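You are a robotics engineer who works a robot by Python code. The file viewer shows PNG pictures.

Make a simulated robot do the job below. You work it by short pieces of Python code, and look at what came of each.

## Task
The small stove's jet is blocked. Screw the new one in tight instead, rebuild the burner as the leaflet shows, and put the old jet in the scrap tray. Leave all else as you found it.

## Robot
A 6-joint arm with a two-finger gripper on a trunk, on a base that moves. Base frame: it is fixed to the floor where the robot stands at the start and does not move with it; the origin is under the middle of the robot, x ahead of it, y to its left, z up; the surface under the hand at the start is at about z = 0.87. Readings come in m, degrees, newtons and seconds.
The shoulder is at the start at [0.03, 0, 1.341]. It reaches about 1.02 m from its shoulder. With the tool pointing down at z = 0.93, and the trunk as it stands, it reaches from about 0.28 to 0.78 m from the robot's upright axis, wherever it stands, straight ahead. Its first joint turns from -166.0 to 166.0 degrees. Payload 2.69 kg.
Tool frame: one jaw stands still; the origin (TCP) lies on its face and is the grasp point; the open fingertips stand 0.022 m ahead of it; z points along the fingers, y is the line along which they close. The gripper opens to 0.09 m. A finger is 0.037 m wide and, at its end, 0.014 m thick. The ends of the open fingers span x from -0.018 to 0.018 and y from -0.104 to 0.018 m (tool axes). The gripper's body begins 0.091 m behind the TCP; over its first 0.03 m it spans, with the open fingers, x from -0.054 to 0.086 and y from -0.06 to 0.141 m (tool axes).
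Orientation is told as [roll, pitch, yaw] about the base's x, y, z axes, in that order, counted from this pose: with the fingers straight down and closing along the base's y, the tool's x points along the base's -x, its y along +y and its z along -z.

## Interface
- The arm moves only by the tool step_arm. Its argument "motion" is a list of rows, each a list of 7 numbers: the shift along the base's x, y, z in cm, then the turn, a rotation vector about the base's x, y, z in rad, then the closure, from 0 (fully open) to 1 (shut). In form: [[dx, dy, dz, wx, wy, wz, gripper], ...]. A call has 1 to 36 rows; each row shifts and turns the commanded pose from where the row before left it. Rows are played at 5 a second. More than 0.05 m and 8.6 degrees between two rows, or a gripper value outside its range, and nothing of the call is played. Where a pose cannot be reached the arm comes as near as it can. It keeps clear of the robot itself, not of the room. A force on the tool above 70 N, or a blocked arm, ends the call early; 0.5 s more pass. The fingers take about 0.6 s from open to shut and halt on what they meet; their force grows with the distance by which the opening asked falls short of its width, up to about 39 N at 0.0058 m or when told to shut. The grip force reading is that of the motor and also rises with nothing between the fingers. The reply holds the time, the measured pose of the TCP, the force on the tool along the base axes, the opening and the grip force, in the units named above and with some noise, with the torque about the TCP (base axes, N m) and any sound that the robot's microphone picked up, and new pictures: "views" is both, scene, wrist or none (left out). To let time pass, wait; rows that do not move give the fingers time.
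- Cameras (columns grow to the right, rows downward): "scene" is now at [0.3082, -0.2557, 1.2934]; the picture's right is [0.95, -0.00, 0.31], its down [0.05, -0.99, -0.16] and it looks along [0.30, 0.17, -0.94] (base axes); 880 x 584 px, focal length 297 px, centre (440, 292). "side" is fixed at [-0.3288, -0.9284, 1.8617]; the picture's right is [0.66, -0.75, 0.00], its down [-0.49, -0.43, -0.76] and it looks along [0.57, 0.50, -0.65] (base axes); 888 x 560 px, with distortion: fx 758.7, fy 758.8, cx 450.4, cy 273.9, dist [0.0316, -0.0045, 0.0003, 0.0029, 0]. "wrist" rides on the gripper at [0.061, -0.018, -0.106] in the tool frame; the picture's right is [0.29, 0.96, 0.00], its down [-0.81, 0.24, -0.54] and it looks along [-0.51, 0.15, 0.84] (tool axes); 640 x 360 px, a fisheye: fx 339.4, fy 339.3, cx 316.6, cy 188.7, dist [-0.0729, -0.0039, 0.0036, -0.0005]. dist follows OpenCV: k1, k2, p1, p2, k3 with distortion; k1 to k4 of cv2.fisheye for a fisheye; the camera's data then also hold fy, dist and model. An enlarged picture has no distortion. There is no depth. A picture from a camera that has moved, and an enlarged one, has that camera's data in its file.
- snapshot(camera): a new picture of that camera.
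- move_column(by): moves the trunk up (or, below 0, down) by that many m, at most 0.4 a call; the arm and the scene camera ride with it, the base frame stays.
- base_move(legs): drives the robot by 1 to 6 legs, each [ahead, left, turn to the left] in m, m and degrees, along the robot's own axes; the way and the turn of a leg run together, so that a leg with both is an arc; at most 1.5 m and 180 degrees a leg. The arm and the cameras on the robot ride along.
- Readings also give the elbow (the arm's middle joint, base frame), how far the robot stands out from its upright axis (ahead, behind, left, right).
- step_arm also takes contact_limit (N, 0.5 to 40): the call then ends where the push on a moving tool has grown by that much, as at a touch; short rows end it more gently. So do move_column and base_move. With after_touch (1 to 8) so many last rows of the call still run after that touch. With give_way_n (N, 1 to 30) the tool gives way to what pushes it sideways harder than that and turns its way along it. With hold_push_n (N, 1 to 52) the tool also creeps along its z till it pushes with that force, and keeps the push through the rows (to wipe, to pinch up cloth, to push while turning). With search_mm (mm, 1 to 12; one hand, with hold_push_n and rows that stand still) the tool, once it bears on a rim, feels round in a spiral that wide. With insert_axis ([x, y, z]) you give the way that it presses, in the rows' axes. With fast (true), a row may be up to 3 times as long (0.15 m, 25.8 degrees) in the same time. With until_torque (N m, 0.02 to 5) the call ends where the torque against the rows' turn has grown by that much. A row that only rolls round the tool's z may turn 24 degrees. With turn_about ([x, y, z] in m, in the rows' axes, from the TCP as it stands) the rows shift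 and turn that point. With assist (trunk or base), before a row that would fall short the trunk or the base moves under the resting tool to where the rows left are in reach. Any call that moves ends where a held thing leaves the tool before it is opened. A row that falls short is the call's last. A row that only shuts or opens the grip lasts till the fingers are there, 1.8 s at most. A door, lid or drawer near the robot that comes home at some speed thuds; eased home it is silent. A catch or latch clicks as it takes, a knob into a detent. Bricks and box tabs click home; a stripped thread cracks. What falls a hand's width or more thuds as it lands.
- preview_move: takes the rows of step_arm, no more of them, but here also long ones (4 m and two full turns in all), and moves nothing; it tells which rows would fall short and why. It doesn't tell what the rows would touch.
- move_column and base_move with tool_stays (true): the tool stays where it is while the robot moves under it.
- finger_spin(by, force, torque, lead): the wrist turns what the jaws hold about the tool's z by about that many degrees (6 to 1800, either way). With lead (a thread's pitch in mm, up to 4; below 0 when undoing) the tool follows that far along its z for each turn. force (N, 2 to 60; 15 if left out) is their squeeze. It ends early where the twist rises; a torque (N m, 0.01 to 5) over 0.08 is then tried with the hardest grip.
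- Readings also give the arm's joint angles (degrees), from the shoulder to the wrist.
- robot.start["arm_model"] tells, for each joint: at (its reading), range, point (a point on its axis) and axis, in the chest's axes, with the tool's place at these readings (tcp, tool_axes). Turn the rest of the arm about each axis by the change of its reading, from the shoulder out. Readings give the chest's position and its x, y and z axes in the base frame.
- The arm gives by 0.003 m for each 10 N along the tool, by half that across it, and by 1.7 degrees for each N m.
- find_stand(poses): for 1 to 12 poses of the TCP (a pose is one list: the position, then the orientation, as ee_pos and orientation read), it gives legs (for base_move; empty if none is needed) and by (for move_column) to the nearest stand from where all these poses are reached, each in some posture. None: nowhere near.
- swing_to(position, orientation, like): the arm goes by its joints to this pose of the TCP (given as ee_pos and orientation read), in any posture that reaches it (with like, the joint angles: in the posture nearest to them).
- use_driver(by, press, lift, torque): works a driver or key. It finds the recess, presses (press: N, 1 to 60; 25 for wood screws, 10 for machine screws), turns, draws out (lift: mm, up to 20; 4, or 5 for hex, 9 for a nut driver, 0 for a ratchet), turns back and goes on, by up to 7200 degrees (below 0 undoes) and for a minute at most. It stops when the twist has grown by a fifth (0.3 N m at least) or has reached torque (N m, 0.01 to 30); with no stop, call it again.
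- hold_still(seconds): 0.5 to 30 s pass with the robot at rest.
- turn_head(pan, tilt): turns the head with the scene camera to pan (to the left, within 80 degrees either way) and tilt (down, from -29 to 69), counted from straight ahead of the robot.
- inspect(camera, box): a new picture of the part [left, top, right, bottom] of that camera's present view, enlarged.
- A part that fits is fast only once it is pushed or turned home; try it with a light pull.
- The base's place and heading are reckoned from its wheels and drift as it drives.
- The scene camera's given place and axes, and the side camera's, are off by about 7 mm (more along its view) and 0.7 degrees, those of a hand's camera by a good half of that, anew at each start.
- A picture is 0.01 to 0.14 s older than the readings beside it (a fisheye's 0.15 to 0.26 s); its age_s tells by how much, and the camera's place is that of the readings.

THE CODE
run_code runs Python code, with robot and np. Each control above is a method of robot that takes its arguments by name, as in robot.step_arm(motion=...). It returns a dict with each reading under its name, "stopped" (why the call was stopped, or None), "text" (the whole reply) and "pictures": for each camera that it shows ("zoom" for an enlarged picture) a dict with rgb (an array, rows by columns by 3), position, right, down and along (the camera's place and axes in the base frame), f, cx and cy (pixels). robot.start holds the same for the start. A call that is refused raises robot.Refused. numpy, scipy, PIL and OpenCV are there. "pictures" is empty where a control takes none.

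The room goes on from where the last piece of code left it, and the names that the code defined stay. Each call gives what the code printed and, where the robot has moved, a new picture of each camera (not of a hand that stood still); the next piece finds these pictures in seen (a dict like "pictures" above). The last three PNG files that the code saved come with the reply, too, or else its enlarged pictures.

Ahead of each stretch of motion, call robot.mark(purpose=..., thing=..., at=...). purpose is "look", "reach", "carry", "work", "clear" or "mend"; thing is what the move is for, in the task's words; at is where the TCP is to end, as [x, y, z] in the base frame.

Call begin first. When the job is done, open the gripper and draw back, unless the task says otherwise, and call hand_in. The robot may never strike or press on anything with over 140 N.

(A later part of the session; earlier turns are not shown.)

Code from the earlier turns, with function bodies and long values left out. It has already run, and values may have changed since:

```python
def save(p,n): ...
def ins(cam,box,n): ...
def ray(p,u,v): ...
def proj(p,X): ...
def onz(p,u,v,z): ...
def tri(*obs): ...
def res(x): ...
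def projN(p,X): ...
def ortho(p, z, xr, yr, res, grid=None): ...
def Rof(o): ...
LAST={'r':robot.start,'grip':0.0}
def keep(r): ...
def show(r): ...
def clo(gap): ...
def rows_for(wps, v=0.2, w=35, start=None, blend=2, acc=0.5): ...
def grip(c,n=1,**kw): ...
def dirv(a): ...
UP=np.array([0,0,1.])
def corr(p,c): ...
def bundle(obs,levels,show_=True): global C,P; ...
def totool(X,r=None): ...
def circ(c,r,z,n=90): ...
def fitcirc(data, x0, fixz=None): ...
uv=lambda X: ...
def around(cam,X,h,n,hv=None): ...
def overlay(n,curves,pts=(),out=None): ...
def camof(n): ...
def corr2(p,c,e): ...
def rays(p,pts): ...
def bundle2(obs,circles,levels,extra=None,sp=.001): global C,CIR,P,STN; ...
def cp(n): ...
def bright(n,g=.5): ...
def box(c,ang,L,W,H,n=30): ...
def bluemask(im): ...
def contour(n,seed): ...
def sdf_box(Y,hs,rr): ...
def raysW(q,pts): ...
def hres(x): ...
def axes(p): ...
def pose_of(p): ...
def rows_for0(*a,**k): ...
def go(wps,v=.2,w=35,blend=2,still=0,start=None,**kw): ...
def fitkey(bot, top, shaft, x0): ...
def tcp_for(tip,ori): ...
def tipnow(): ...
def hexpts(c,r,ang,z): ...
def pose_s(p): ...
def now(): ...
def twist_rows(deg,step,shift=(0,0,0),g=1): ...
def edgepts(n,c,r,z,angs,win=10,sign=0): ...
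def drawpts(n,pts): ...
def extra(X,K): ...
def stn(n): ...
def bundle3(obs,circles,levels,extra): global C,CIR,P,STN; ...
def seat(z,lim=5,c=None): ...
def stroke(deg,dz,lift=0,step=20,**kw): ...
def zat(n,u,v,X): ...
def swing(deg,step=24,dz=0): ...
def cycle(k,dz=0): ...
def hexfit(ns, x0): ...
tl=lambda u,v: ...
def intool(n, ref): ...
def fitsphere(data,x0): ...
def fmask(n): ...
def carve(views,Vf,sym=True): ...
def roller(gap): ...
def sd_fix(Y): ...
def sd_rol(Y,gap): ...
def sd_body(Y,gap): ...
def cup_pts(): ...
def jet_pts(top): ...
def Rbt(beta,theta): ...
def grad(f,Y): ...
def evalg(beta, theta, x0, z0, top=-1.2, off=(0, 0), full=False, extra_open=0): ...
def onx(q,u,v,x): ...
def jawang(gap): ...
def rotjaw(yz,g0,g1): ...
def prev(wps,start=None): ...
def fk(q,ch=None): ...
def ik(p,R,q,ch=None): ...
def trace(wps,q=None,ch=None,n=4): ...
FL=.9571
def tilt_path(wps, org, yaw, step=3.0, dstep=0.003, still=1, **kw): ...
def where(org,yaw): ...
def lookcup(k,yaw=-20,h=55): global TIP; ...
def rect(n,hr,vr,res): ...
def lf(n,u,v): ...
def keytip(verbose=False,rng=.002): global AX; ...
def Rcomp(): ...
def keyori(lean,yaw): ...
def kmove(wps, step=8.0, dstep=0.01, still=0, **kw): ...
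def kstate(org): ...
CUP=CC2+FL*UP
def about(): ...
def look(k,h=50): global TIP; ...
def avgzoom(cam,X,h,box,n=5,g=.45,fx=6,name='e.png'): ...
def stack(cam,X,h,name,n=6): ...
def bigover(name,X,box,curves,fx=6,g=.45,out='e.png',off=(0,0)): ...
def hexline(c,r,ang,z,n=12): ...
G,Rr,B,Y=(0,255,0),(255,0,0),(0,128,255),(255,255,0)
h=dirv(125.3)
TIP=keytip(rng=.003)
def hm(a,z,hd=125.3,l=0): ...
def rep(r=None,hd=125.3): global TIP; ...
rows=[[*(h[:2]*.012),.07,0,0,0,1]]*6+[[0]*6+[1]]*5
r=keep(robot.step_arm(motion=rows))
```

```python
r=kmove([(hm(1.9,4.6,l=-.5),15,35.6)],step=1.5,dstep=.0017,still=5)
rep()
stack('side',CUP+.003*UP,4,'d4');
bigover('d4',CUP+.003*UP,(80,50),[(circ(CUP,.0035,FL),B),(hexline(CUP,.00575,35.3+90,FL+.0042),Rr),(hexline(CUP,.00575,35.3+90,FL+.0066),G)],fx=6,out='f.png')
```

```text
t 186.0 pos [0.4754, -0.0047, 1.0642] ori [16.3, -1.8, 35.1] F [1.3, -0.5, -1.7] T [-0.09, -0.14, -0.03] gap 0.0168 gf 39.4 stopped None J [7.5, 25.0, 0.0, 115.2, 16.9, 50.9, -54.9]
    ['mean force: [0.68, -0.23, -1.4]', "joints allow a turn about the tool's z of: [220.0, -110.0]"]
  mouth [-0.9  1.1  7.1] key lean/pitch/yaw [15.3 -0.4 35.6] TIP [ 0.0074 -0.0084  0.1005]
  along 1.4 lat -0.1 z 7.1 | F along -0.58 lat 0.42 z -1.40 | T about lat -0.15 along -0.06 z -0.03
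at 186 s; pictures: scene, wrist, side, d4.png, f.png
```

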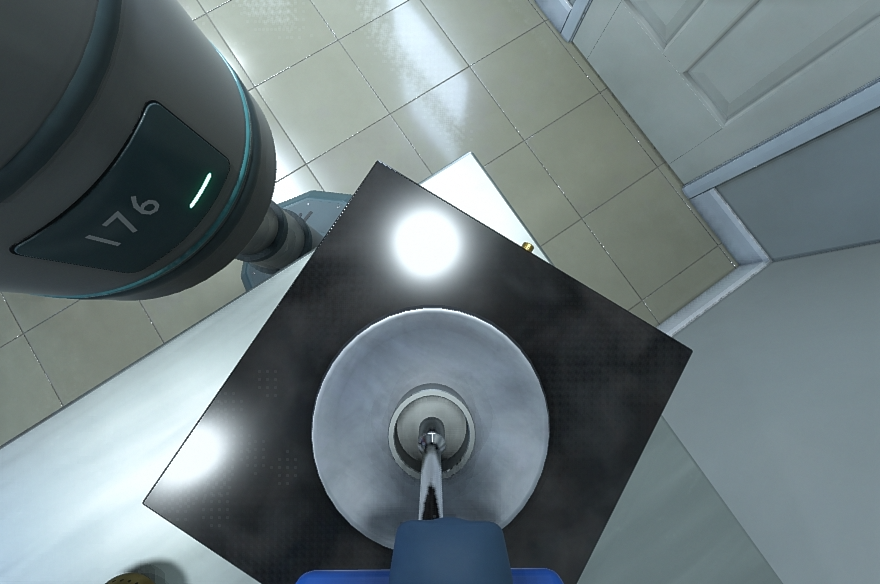

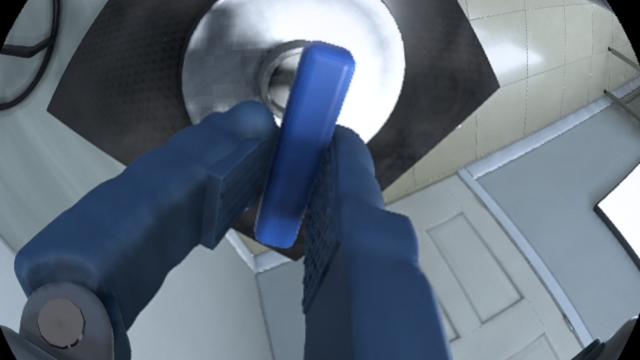

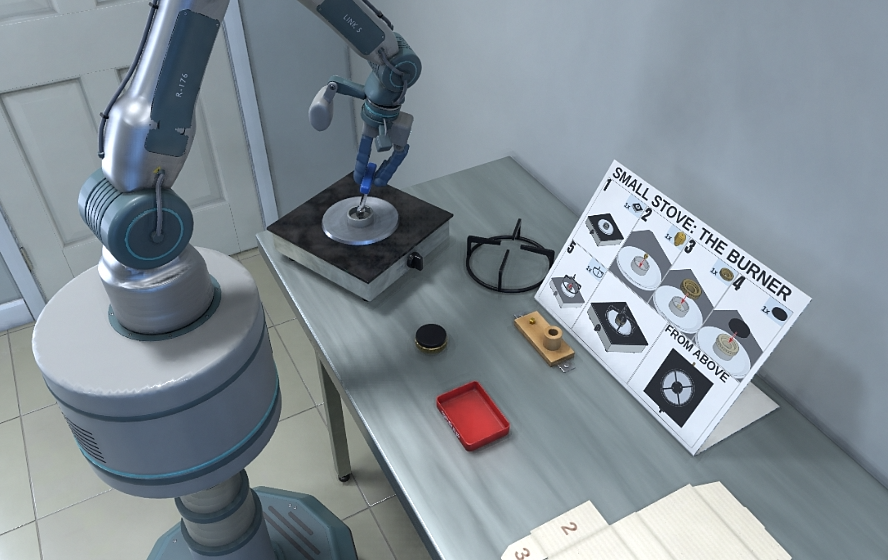

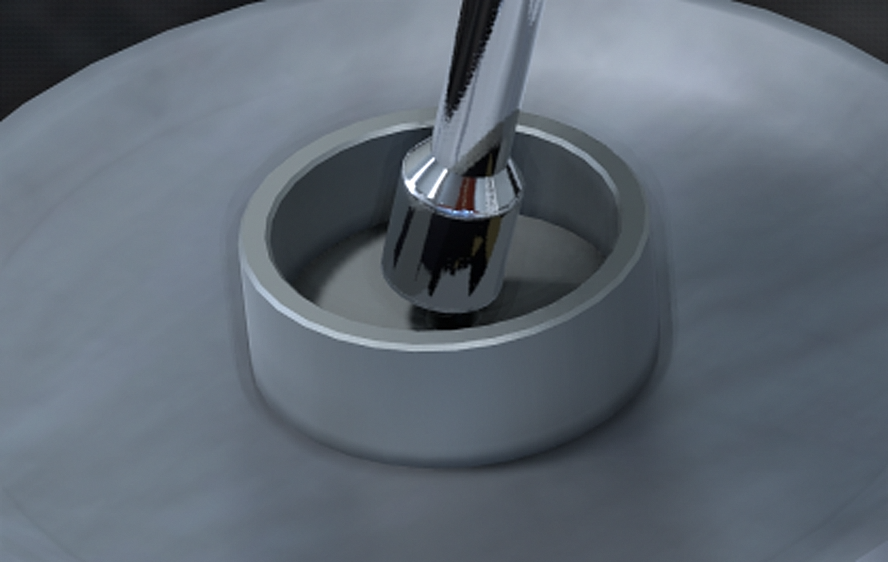

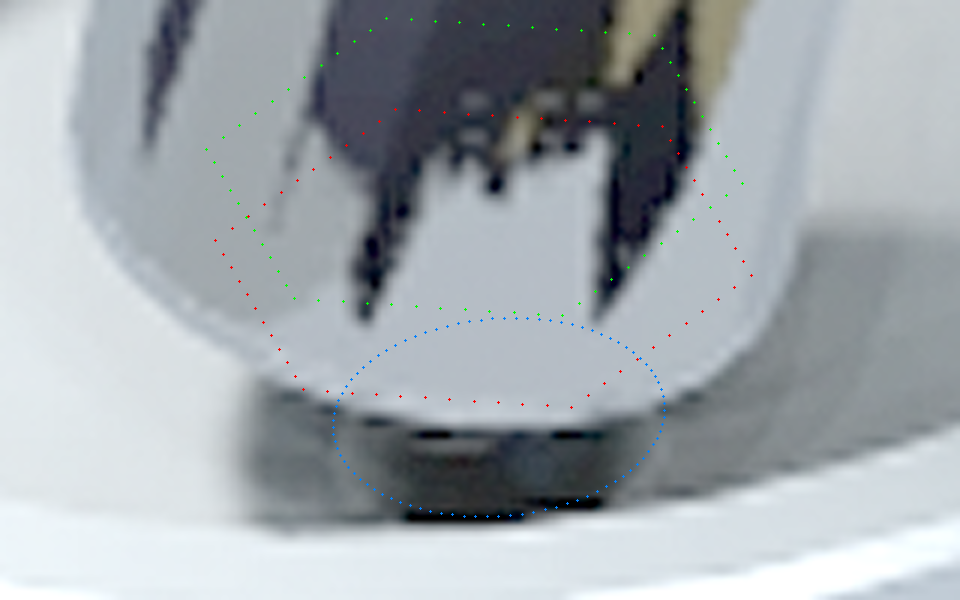

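```python
rows=[[*(h[:2]*.02),.045,0,0,0,1]]*4+[[0]*6+[1]]*5
r=keep(robot.step_arm(motion=rows));show(r)
rep()
stack('side',CUP+.003*UP,4,'d4');
bigover('d4',CUP+.003*UP,(80,50),[(circ(CUP,.0035,FL),B),(hexline(CUP,.00575,35.3+90,FL+.0042),Rr),(hexline(CUP,.00575,35.3+90,FL+.0066),G)],fx=6,out='f.png')
```

```text
t 187.9 pos [0.475, -0.0047, 1.0663] ori [16.2, -1.8, 35.3] F [0.8, -0.3, -0.9] T [-0.09, -0.12, -0.01] gap 0.0168 gf 39.0 stopped None J [7.4, 24.7, 0.0, 115.1, 16.8, 51.1, -54.7]
    ['mean force: [1.09, -1.14, -0.94]', "joints allow a turn about the tool's z of: [220.0, -110.0]"]
  mouth [-0.7  0.7  9.2] key lean/pitch/yaw [15.1 -0.4 35.6] TIP [ 0.0074 -0.0087  0.1005]
  along 1.0 lat -0.2 z 9.2 | F along -1.56 lat 0.23 z -0.94 | T about lat -0.14 along -0.05 z -0.01
at 188 s; pictures: scene, wrist, side, d4.png, f.png
```

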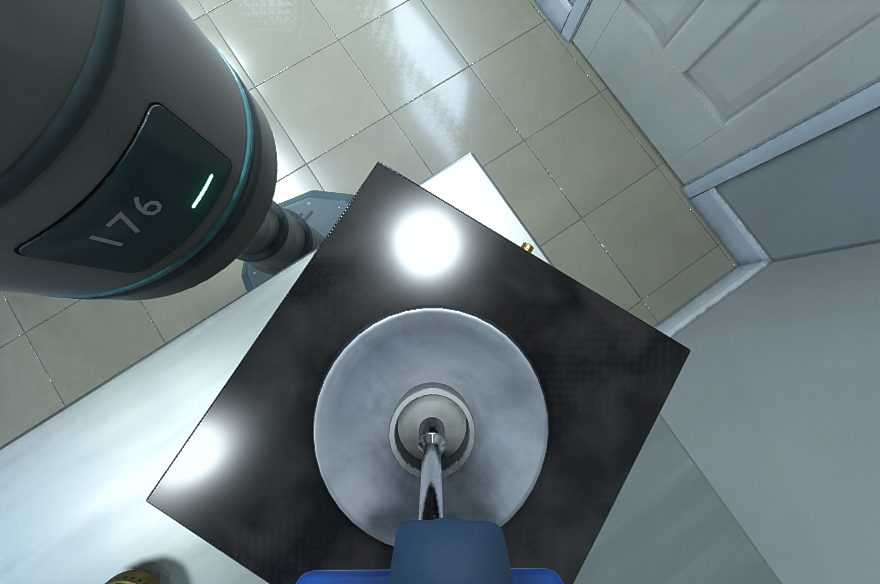

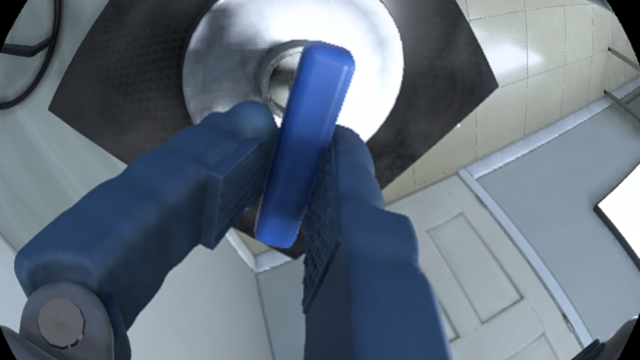

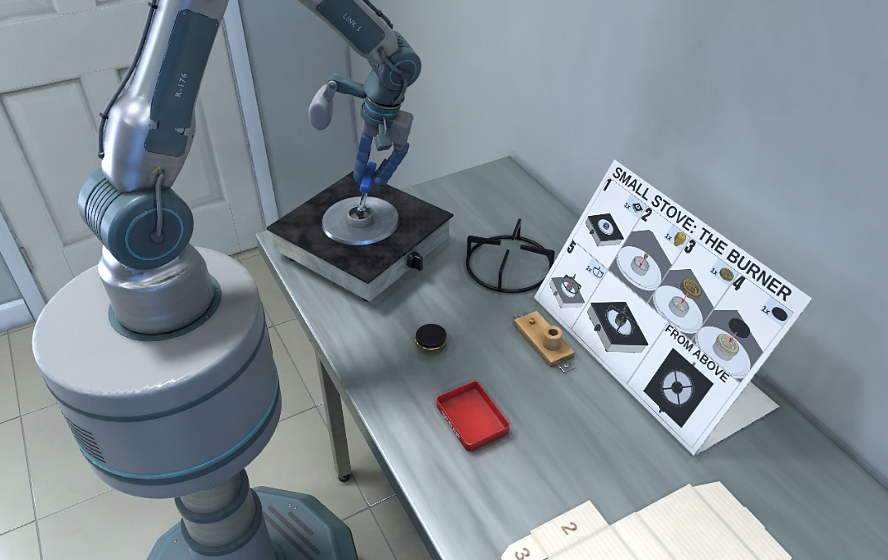

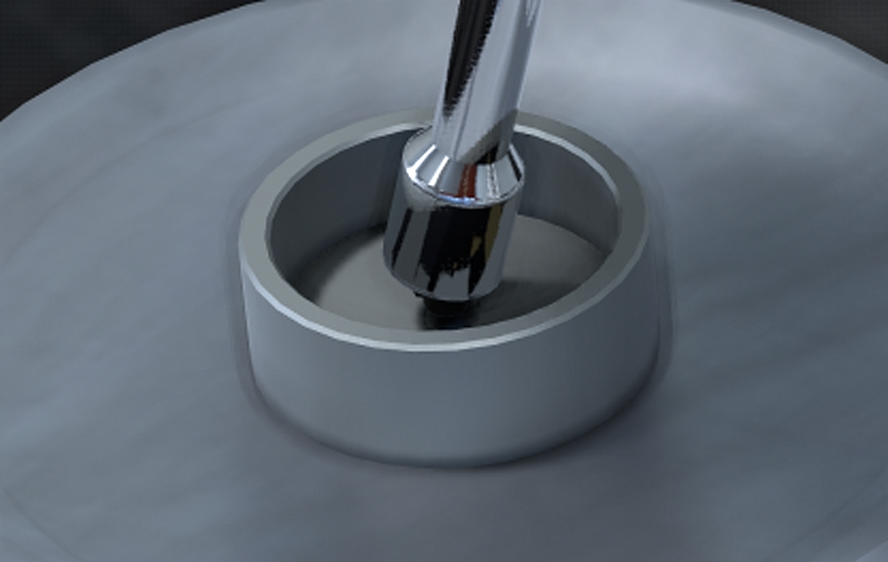

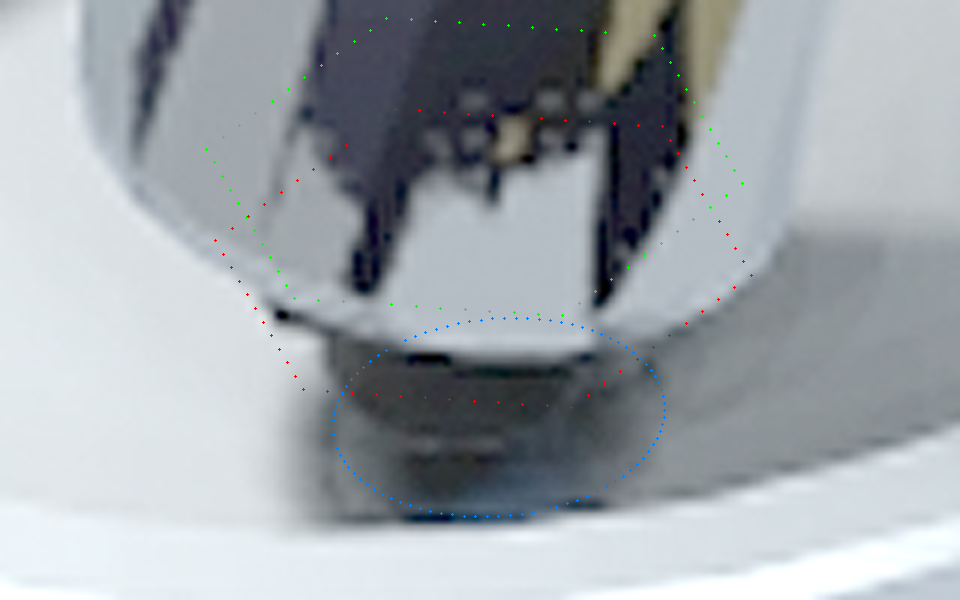

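```python
rows=[[*(h[:2]*.04),0,0,0,0,1]]*2+[[*(h[:2]*.03),.06,0,0,0,1]]*2+[[0]*6+[1]]*5
r=keep(robot.step_arm(motion=rows));show(r)
rep()
stack('side',CUP+.003*UP,4,'d4');
bigover('d4',CUP+.003*UP,(80,50),[(circ(CUP,.0035,FL),B),(hexline(CUP,.00575,35.3+90,FL+.0042),Rr),(hexline(CUP,.00575,35.3+90,FL+.0066),G)],fx=6,out='f.png')
```

```text
t 189.8 pos [0.4748, -0.0031, 1.0672] ori [15.9, -1.6, 35.3] F [1.9, -2.7, -0.1] T [-0.27, -0.16, 0.03] gap 0.0168 gf 38.7 stopped None J [7.2, 24.6, 0.0, 115.3, 16.5, 50.9, -54.4]
    ['mean force: [1.82, -2.79, -0.69]', "joints allow a turn about the tool's z of: [220.0, -110.0]"]
  mouth [-0.7  1.   9.3] key lean/pitch/yaw [14.8 -0.3 35.6] TIP [ 0.0074 -0.0087  0.1005]
  along 1.2 lat 0.0 z 9.3 | F along -3.33 lat -0.13 z -0.69 | T about lat -0.31 along 0.03 z 0.03
at 190 s; pictures: scene, wrist, side, d4.png, f.png
```

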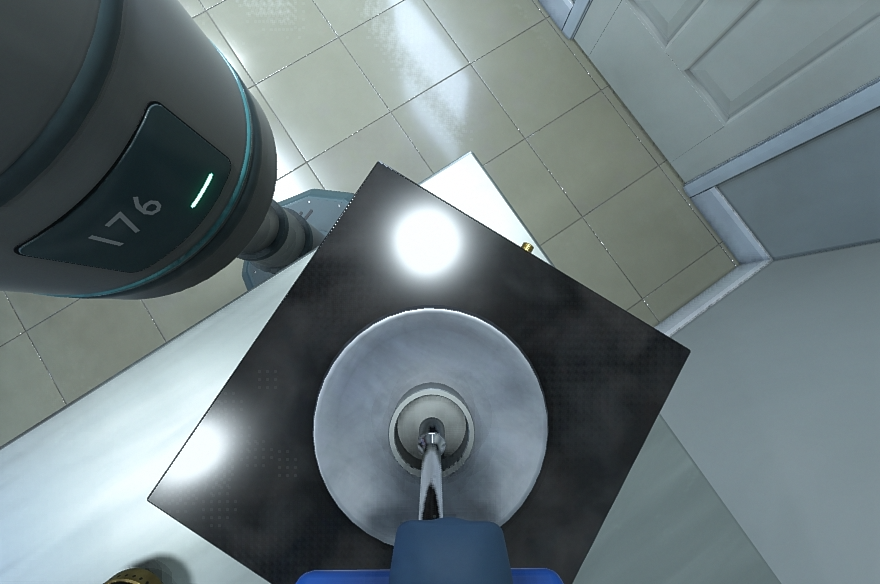

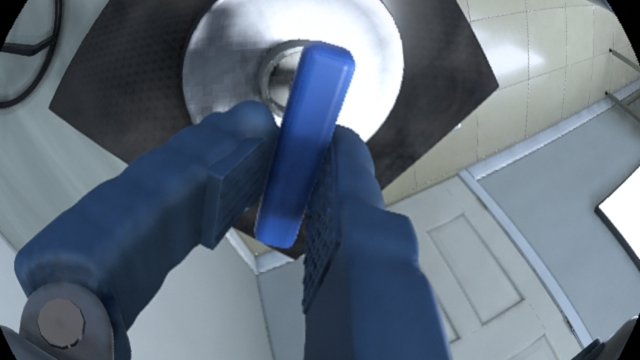

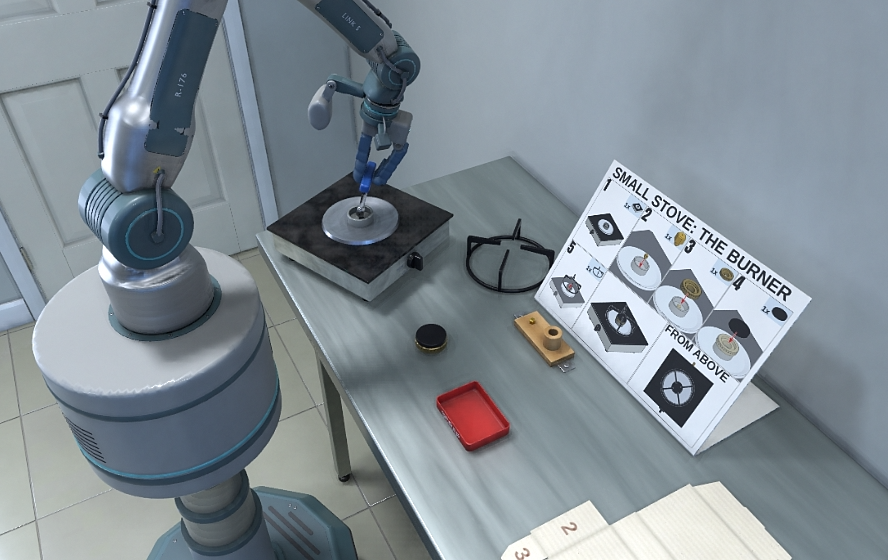

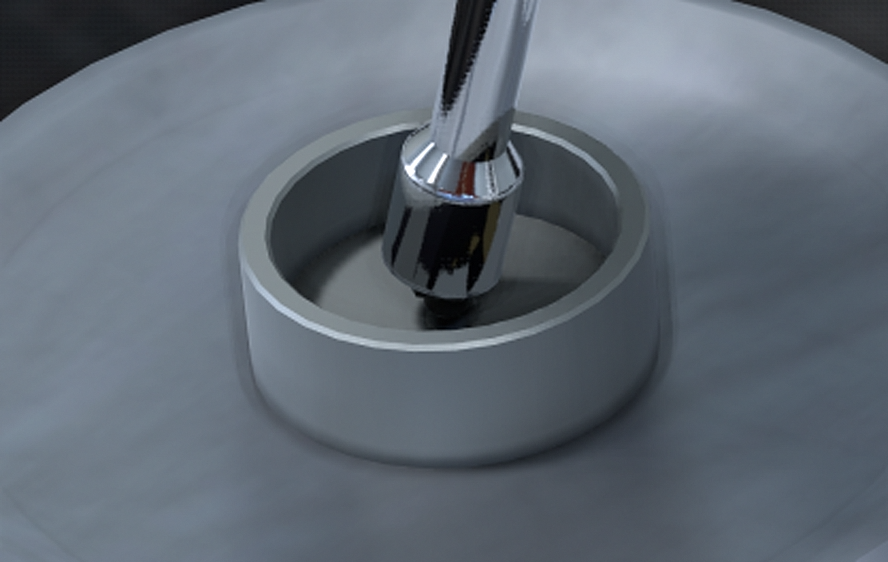

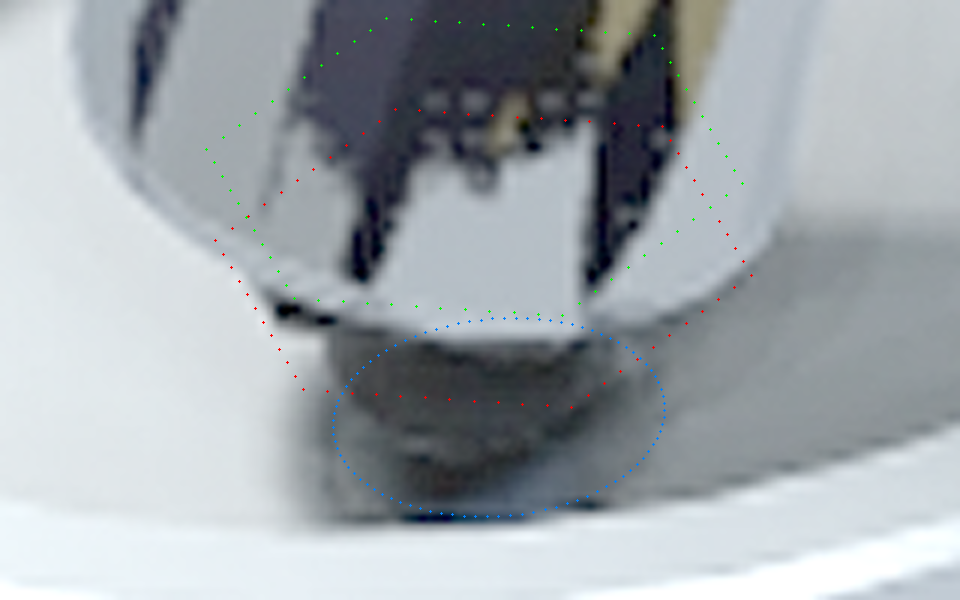

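```python
rows=[[0,0,.14,0,0,0,1]]+[[0]*6+[1]]*5
r=keep(robot.step_arm(motion=rows));show(r)
rep()
stack('side',CUP+.003*UP,4,'d4');
bigover('d4',CUP+.003*UP,(80,50),[(circ(CUP,.0035,FL),B),(hexline(CUP,.00575,35.3+90,FL+.0042),Rr),(hexline(CUP,.00575,35.3+90,FL+.0066),G)],fx=6,out='f.png')
```

```text
t 191.1 pos [0.4729, -0.0033, 1.0688] ori [16.0, -1.6, 35.3] F [2.5, -2.2, -0.4] T [-0.23, -0.15, 0.01] gap 0.0168 gf 39.3 stopped None J [7.3, 24.4, 0.0, 115.3, 16.6, 51.1, -54.5]
    ['mean force: [1.71, -2.24, -0.94]', "joints allow a turn about the tool's z of: [220.0, -110.0]"]
  mouth [-0.9  0.9 10.8] key lean/pitch/yaw [14.8 -0.4 35.6] TIP [ 0.0074 -0.0088  0.1005]
  along 1.2 lat -0.2 z 10.8 | F along -2.82 lat 0.10 z -0.94 | T about lat -0.27 along 0.01 z 0.01
at 191 s; pictures: scene, wrist, side, d4.png, f.png
```

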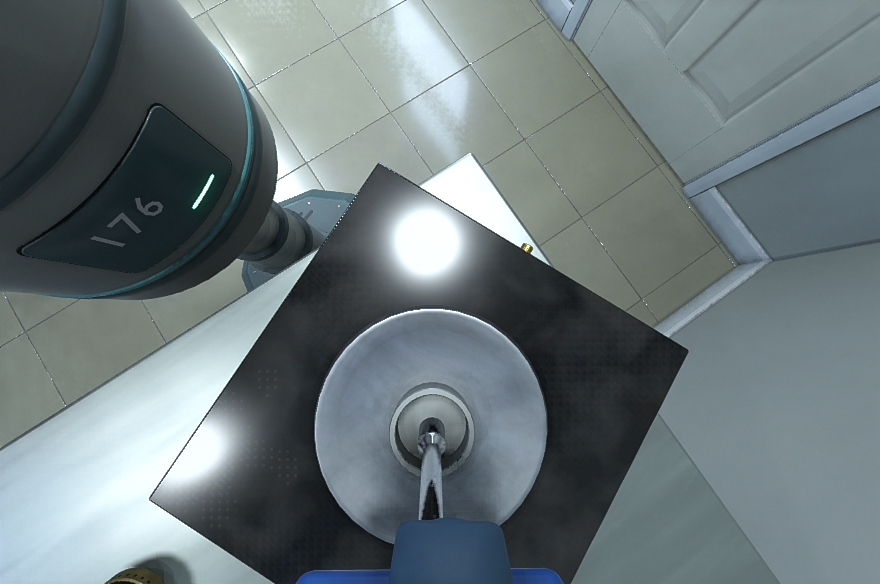

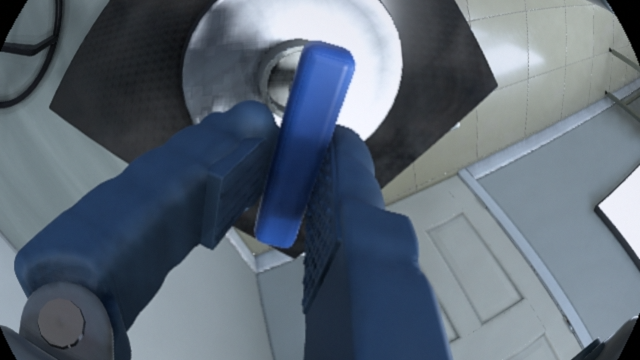

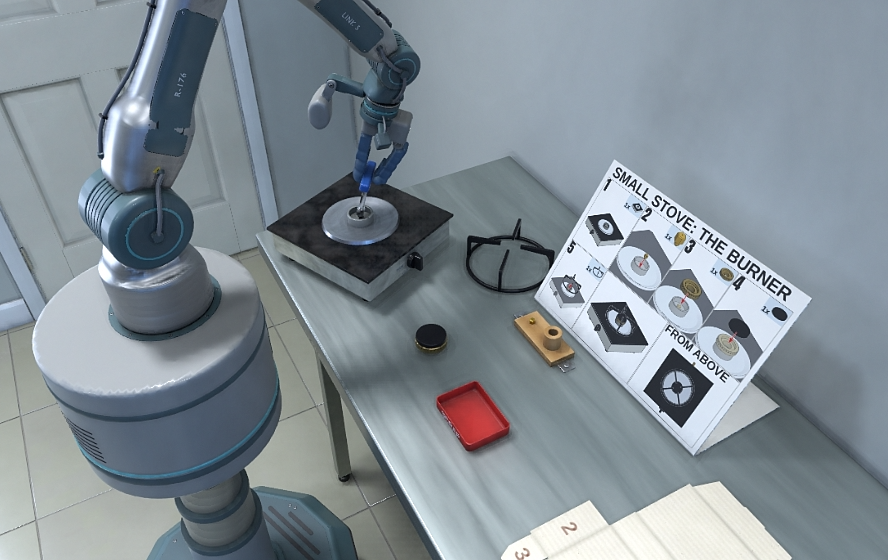

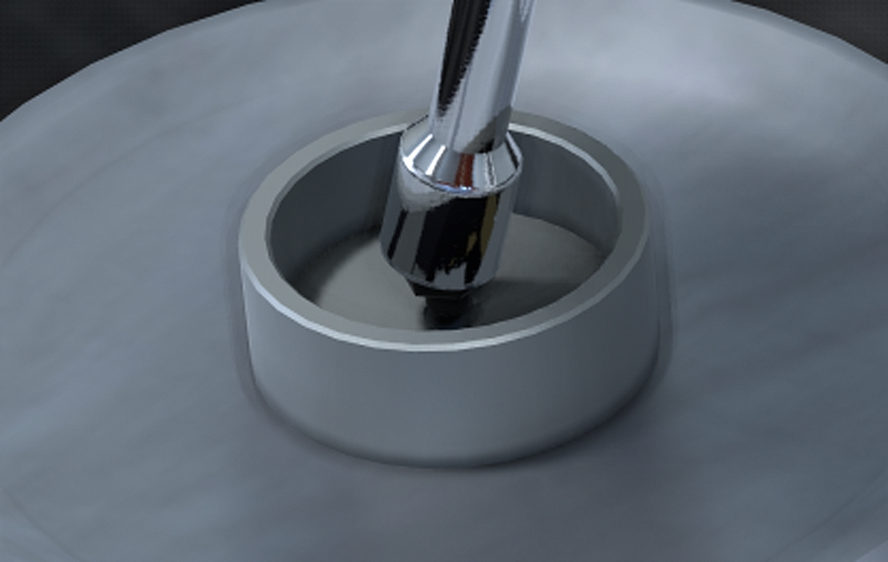

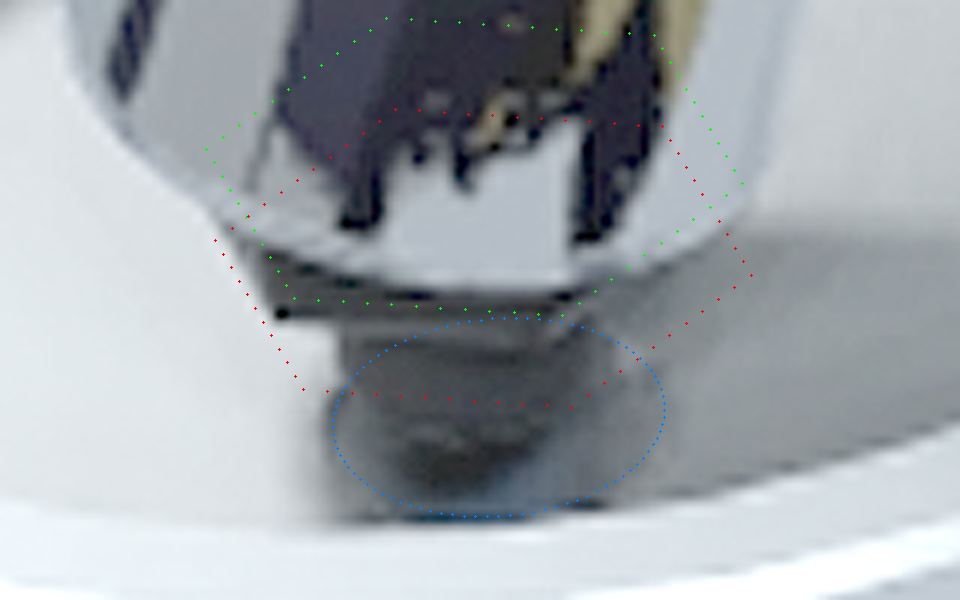

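```python
def jv(out='f.png',yaw=35.3):
    stack('side',CUP+.003*UP,4,'d4')
    bigover('d4',CUP+.003*UP,(80,50),[(circ(CUP,.0035,FL),B),(hexline(CUP,.00575,yaw+90,FL+.0042),Rr),(hexline(CUP,.00575,yaw+90,FL+.0066),G)],fx=6,out=out)
r=kmove([(hm(-.6,10.4,l=-.2),10,35.6)],step=1.7,dstep=.001,still=4)
rep();jv()
```

```text
t 192.6 pos [0.4699, 0.0041, 1.0701] ori [11.7, -1.3, 35.4] F [-0.2, 0.0, -1.0] T [-0.02, 0.0, -0.02] gap 0.0168 gf 38.9 stopped None J [4.9, 22.2, 0.0, 117.8, 13.3, 47.2, -50.1]
    ['mean force: [1.11, -0.37, -0.9]', "joints allow a turn about the tool's z of: [220.0, -120.0]"]
  mouth [-0.9  0.8 11.4] key lean/pitch/yaw [10.3 -0.1 35.6] TIP [ 0.0073 -0.0091  0.1005]
  along 1.2 lat -0.3 z 11.4 | F along -0.94 lat 0.69 z -0.90 | T about lat -0.02 along 0.01 z -0.02
at 198 s; pictures: scene, wrist, side, d4.png, f.png
```

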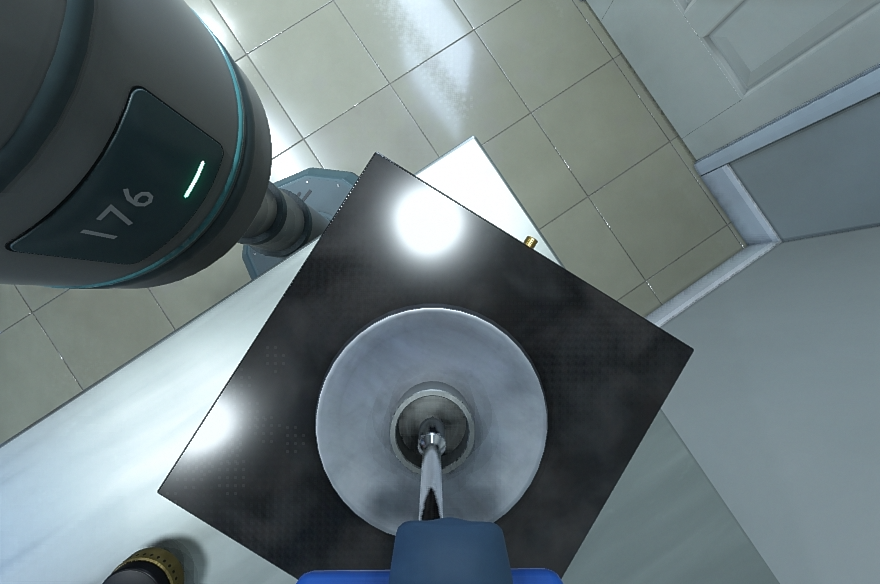

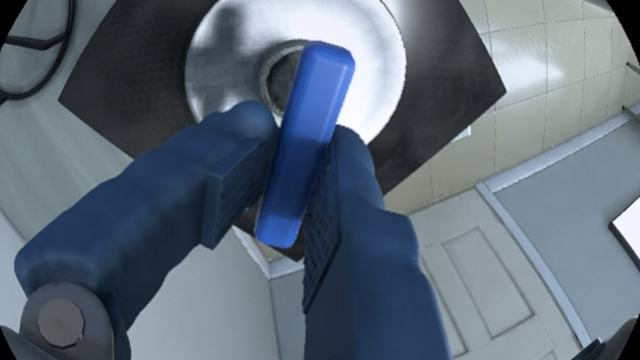

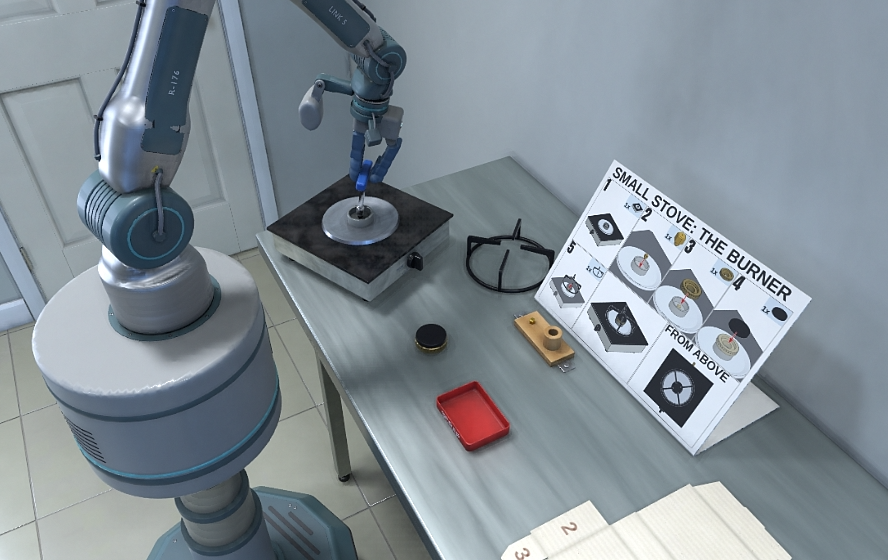

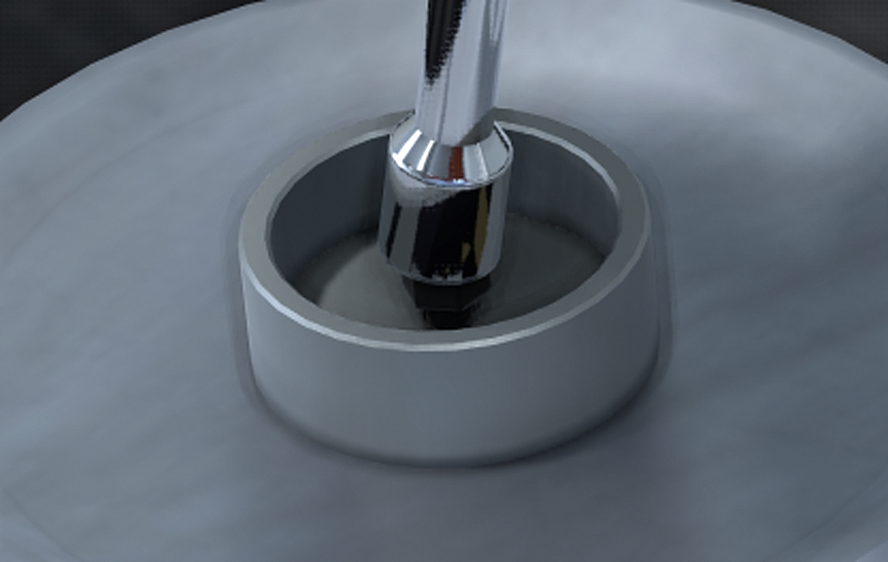

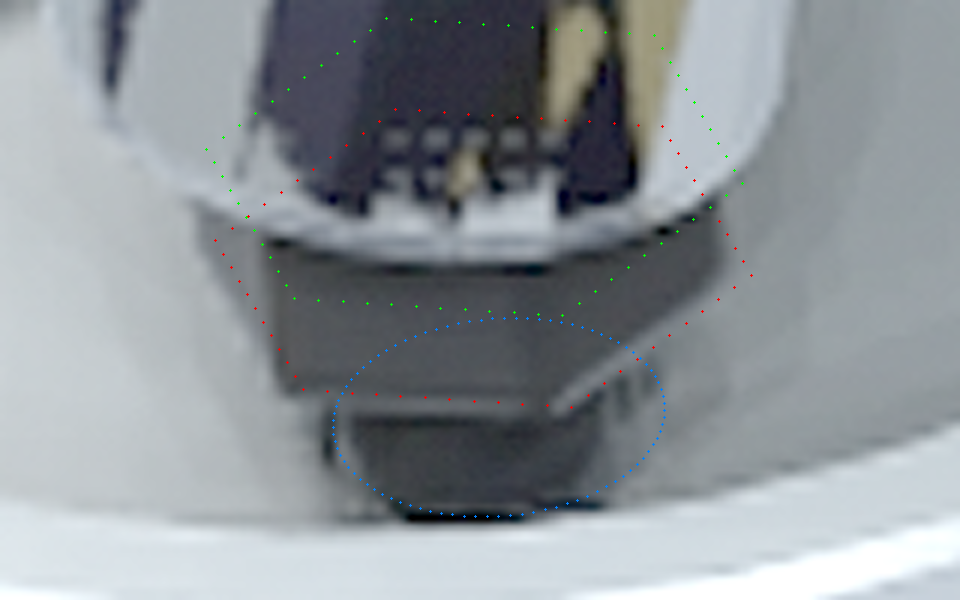

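```python
r=keep(robot.hold_still(seconds=1));show(r);rep()
stack('scene',CUP+.001*UP,9,'s4');bigover('s4',CUP+.001*UP,(250,150),[(circ(CUP,.0035,FL),B),(hexline(CUP,.00575,35.3+90,FL+.0042),Rr)],fx=2,out='g.png');jv()
```

```text
t 201.6 pos [0.4699, 0.004, 1.0701] ori [11.6, -1.3, 35.4] F [0.8, 0.2, -0.8] T [0.0, -0.02, 0.0] gap 0.0168 gf 38.4 stopped None J [4.9, 22.2, 0.0, 117.8, 13.3, 47.1, -50.1]
    ['mean force: [1.11, -0.82, -0.59]']
  mouth [-1.   0.7 10.9] key lean/pitch/yaw [10.3 -0.1 35.6] TIP [ 0.0073 -0.0089  0.1005]
  along 1.1 lat -0.5 z 10.9 | F along -1.31 lat 0.43 z -0.59 | T about lat -0.01 along -0.02 z 0.00
at 212 s; pictures: scene, wrist, side, g.png, d4.png, f.png
```

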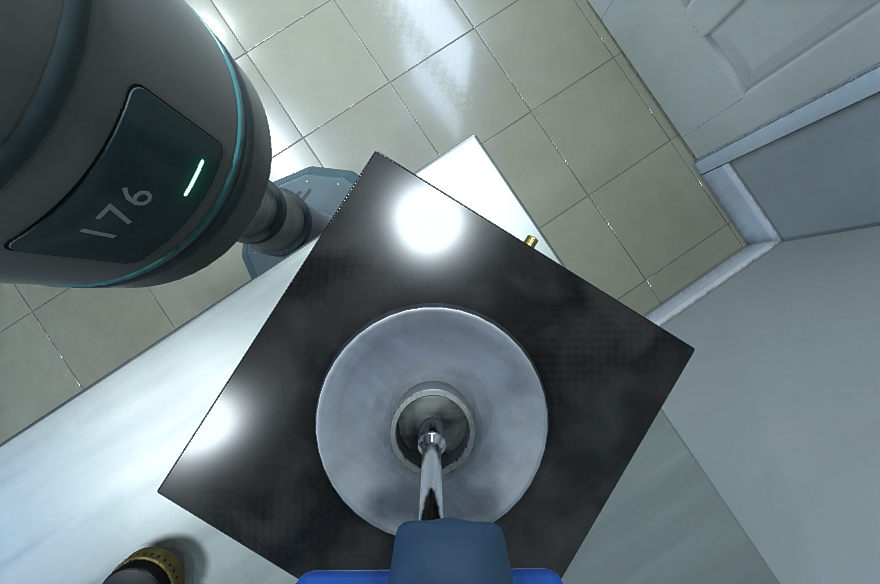

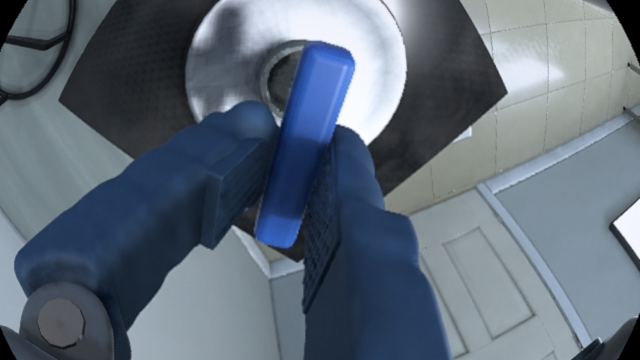

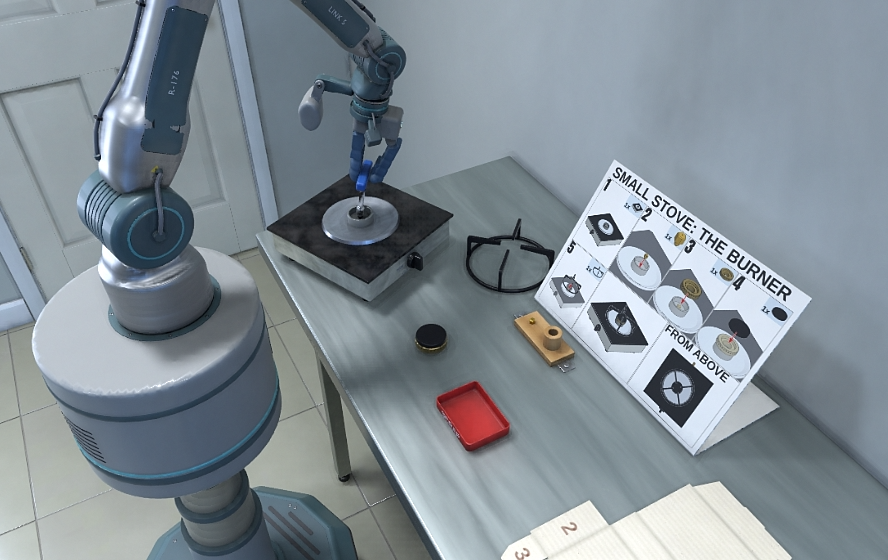

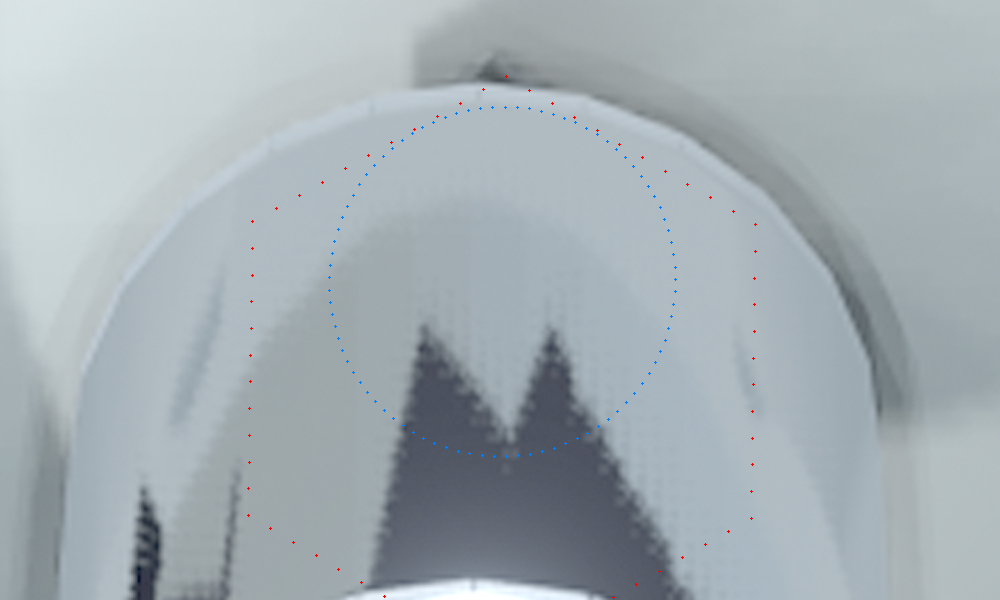

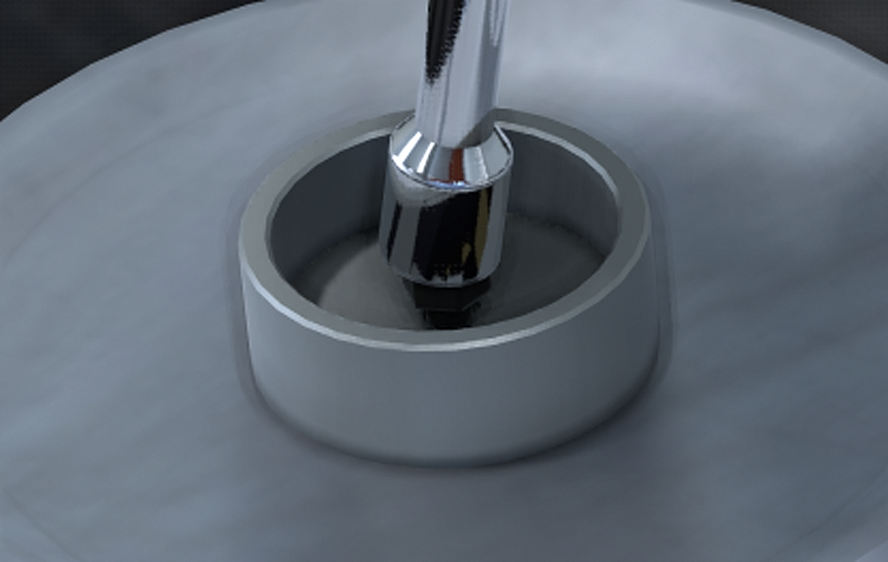

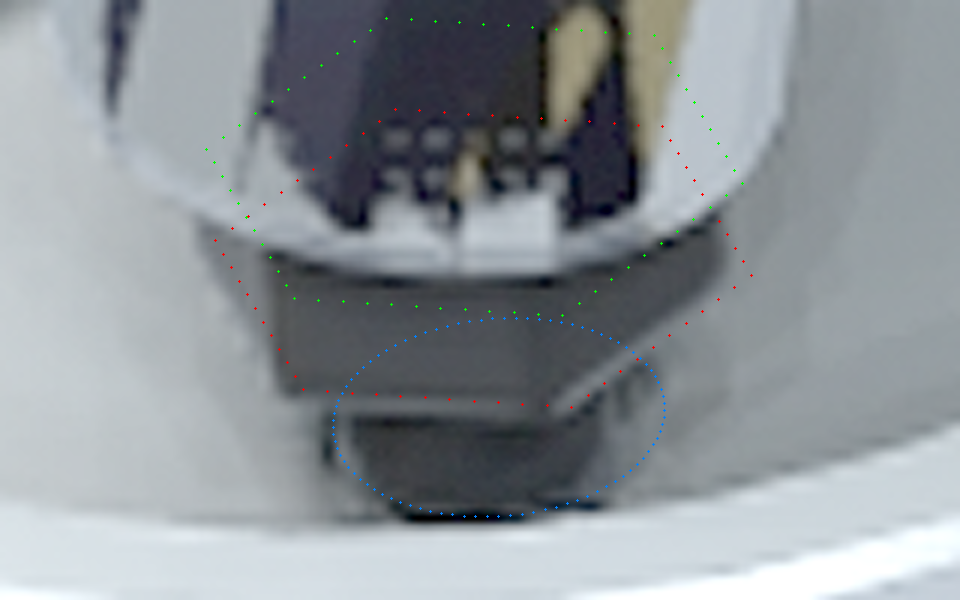

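```python
r=kmove([(hm(.1,10.4,l=-.3),9,35.6),(hm(.8,2.6,l=-.3),9,35.6)],step=1.7,dstep=.002,still=3,contact_limit=6)
rep()
```

```text
t 216.1 pos [0.4691, 0.0065, 1.062] ori [9.8, -0.9, 35.4] F [0.7, -2.1, 0.0] T [-0.22, -0.13, -0.01] gap 0.0168 gf 39.4 stopped None J [3.6, 22.4, 0.0, 118.8, 11.7, 44.7, -47.8]
    ['mean force: [1.43, -1.9, -0.32]', "joints allow a turn about the tool's z of: [220.0, -120.0]"]
  mouth [-0.9  1.2  3.4] key lean/pitch/yaw [ 8.8  0.4 35.6] TIP [ 0.0073 -0.0086  0.1005]
  along 1.5 lat -0.1 z 3.4 | F along -2.38 lat 0.07 z -0.32 | T about lat -0.25 along 0.02 z -0.01
at 216 s; pictures: scene, wrist, side, 783_zoom.png
```

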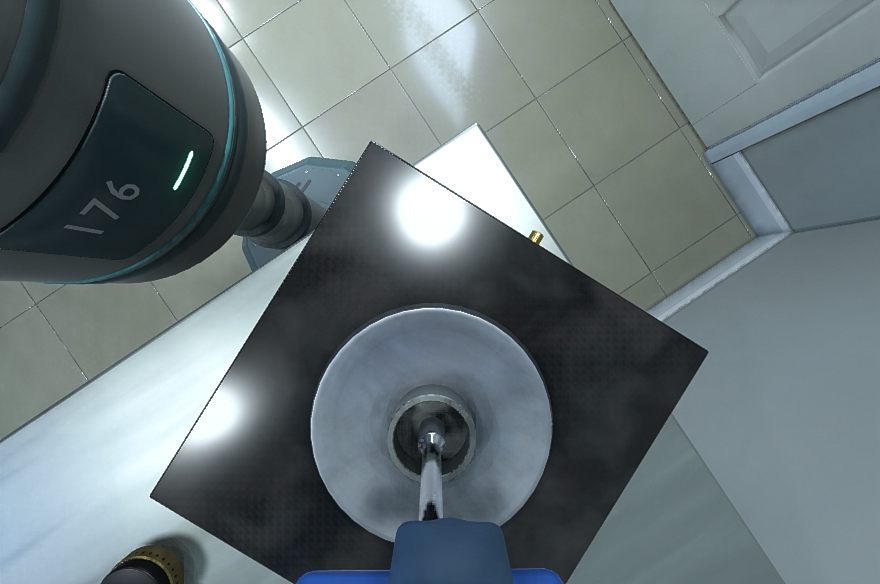

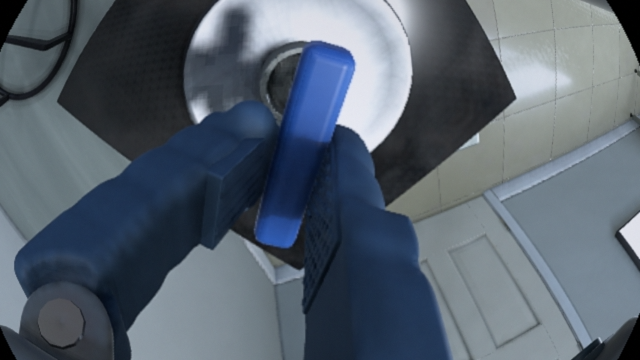

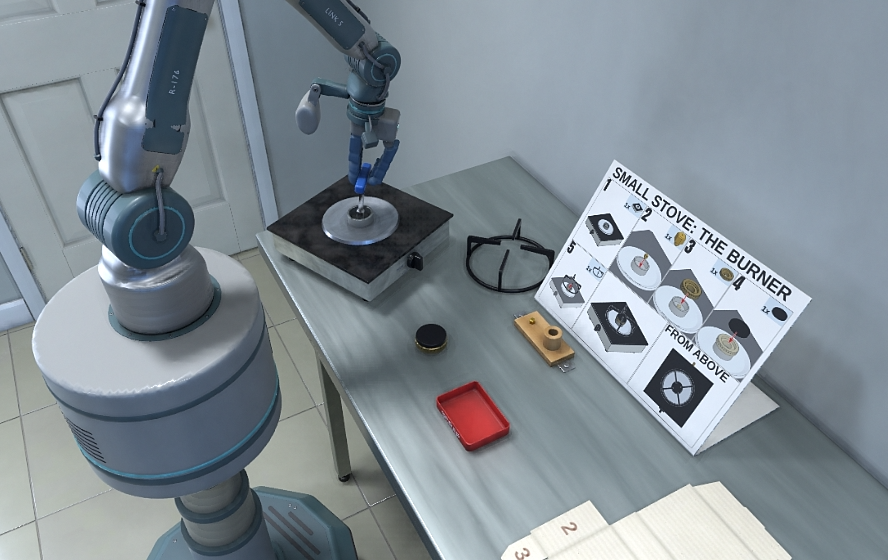

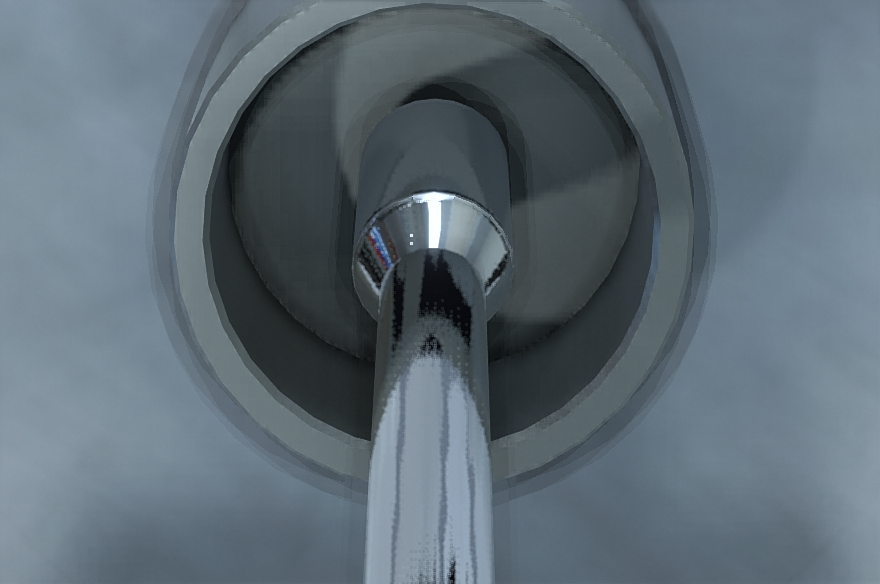

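```python
r=kmove([(hm(1.2,3.2,l=-.1),12.5,35.6)],step=1.3,dstep=.002,still=3);rep()
log=[]
for k in range(6):
    r=keep(robot.step_arm(motion=[[0,0,.09,0,0,0,1]]+[[0]*6+[1]]*4));rep()
    t=tipnow();F=np.array(r['mean force']);log.append((t-CUP,F))
    if (t-CUP)[2]>.006: jv('f%d.png'%k)
    if (t-CUP)[2]>.0088 or abs(F@h)<.5: break
print(r['t'])
```

```text
t 217.3 pos [0.4727, 0.0006, 1.0622] ori [13.7, -1.4, 35.5] F [0.1, -0.7, -0.2] T [-0.06, -0.08, 0.02] gap 0.0168 gf 39.1 stopped None J [6.0, 24.2, 0.0, 116.6, 15.1, 48.3, -52.7]
    ['mean force: [0.67, -0.11, -0.01]', "joints allow a turn about the tool's z of: [220.0, -120.0]"]
  mouth [-1.2  1.5  3.3] key lean/pitch/yaw [12.9 -0.1 35.8] TIP [ 0.0073 -0.0084  0.1005]
  along 1.9 lat -0.1 z 3.3 | F along -0.48 lat 0.48 z -0.01 | T about lat -0.10 along -0.03 z 0.02
  mouth [-1.1  1.4  3.5] key lean/pitch/yaw [13.2 -0.1 35.8] TIP [ 0.0073 -0.0083  0.1005]
  along 1.8 lat -0.1 z 3.5 | F along -0.36 lat 0.43 z -0.44 | T about lat 0.01 along -0.07 z -0.01
218.4
at 218 s; pictures: scene, wrist, side, 788_zoom.png, 791_zoom.png
```

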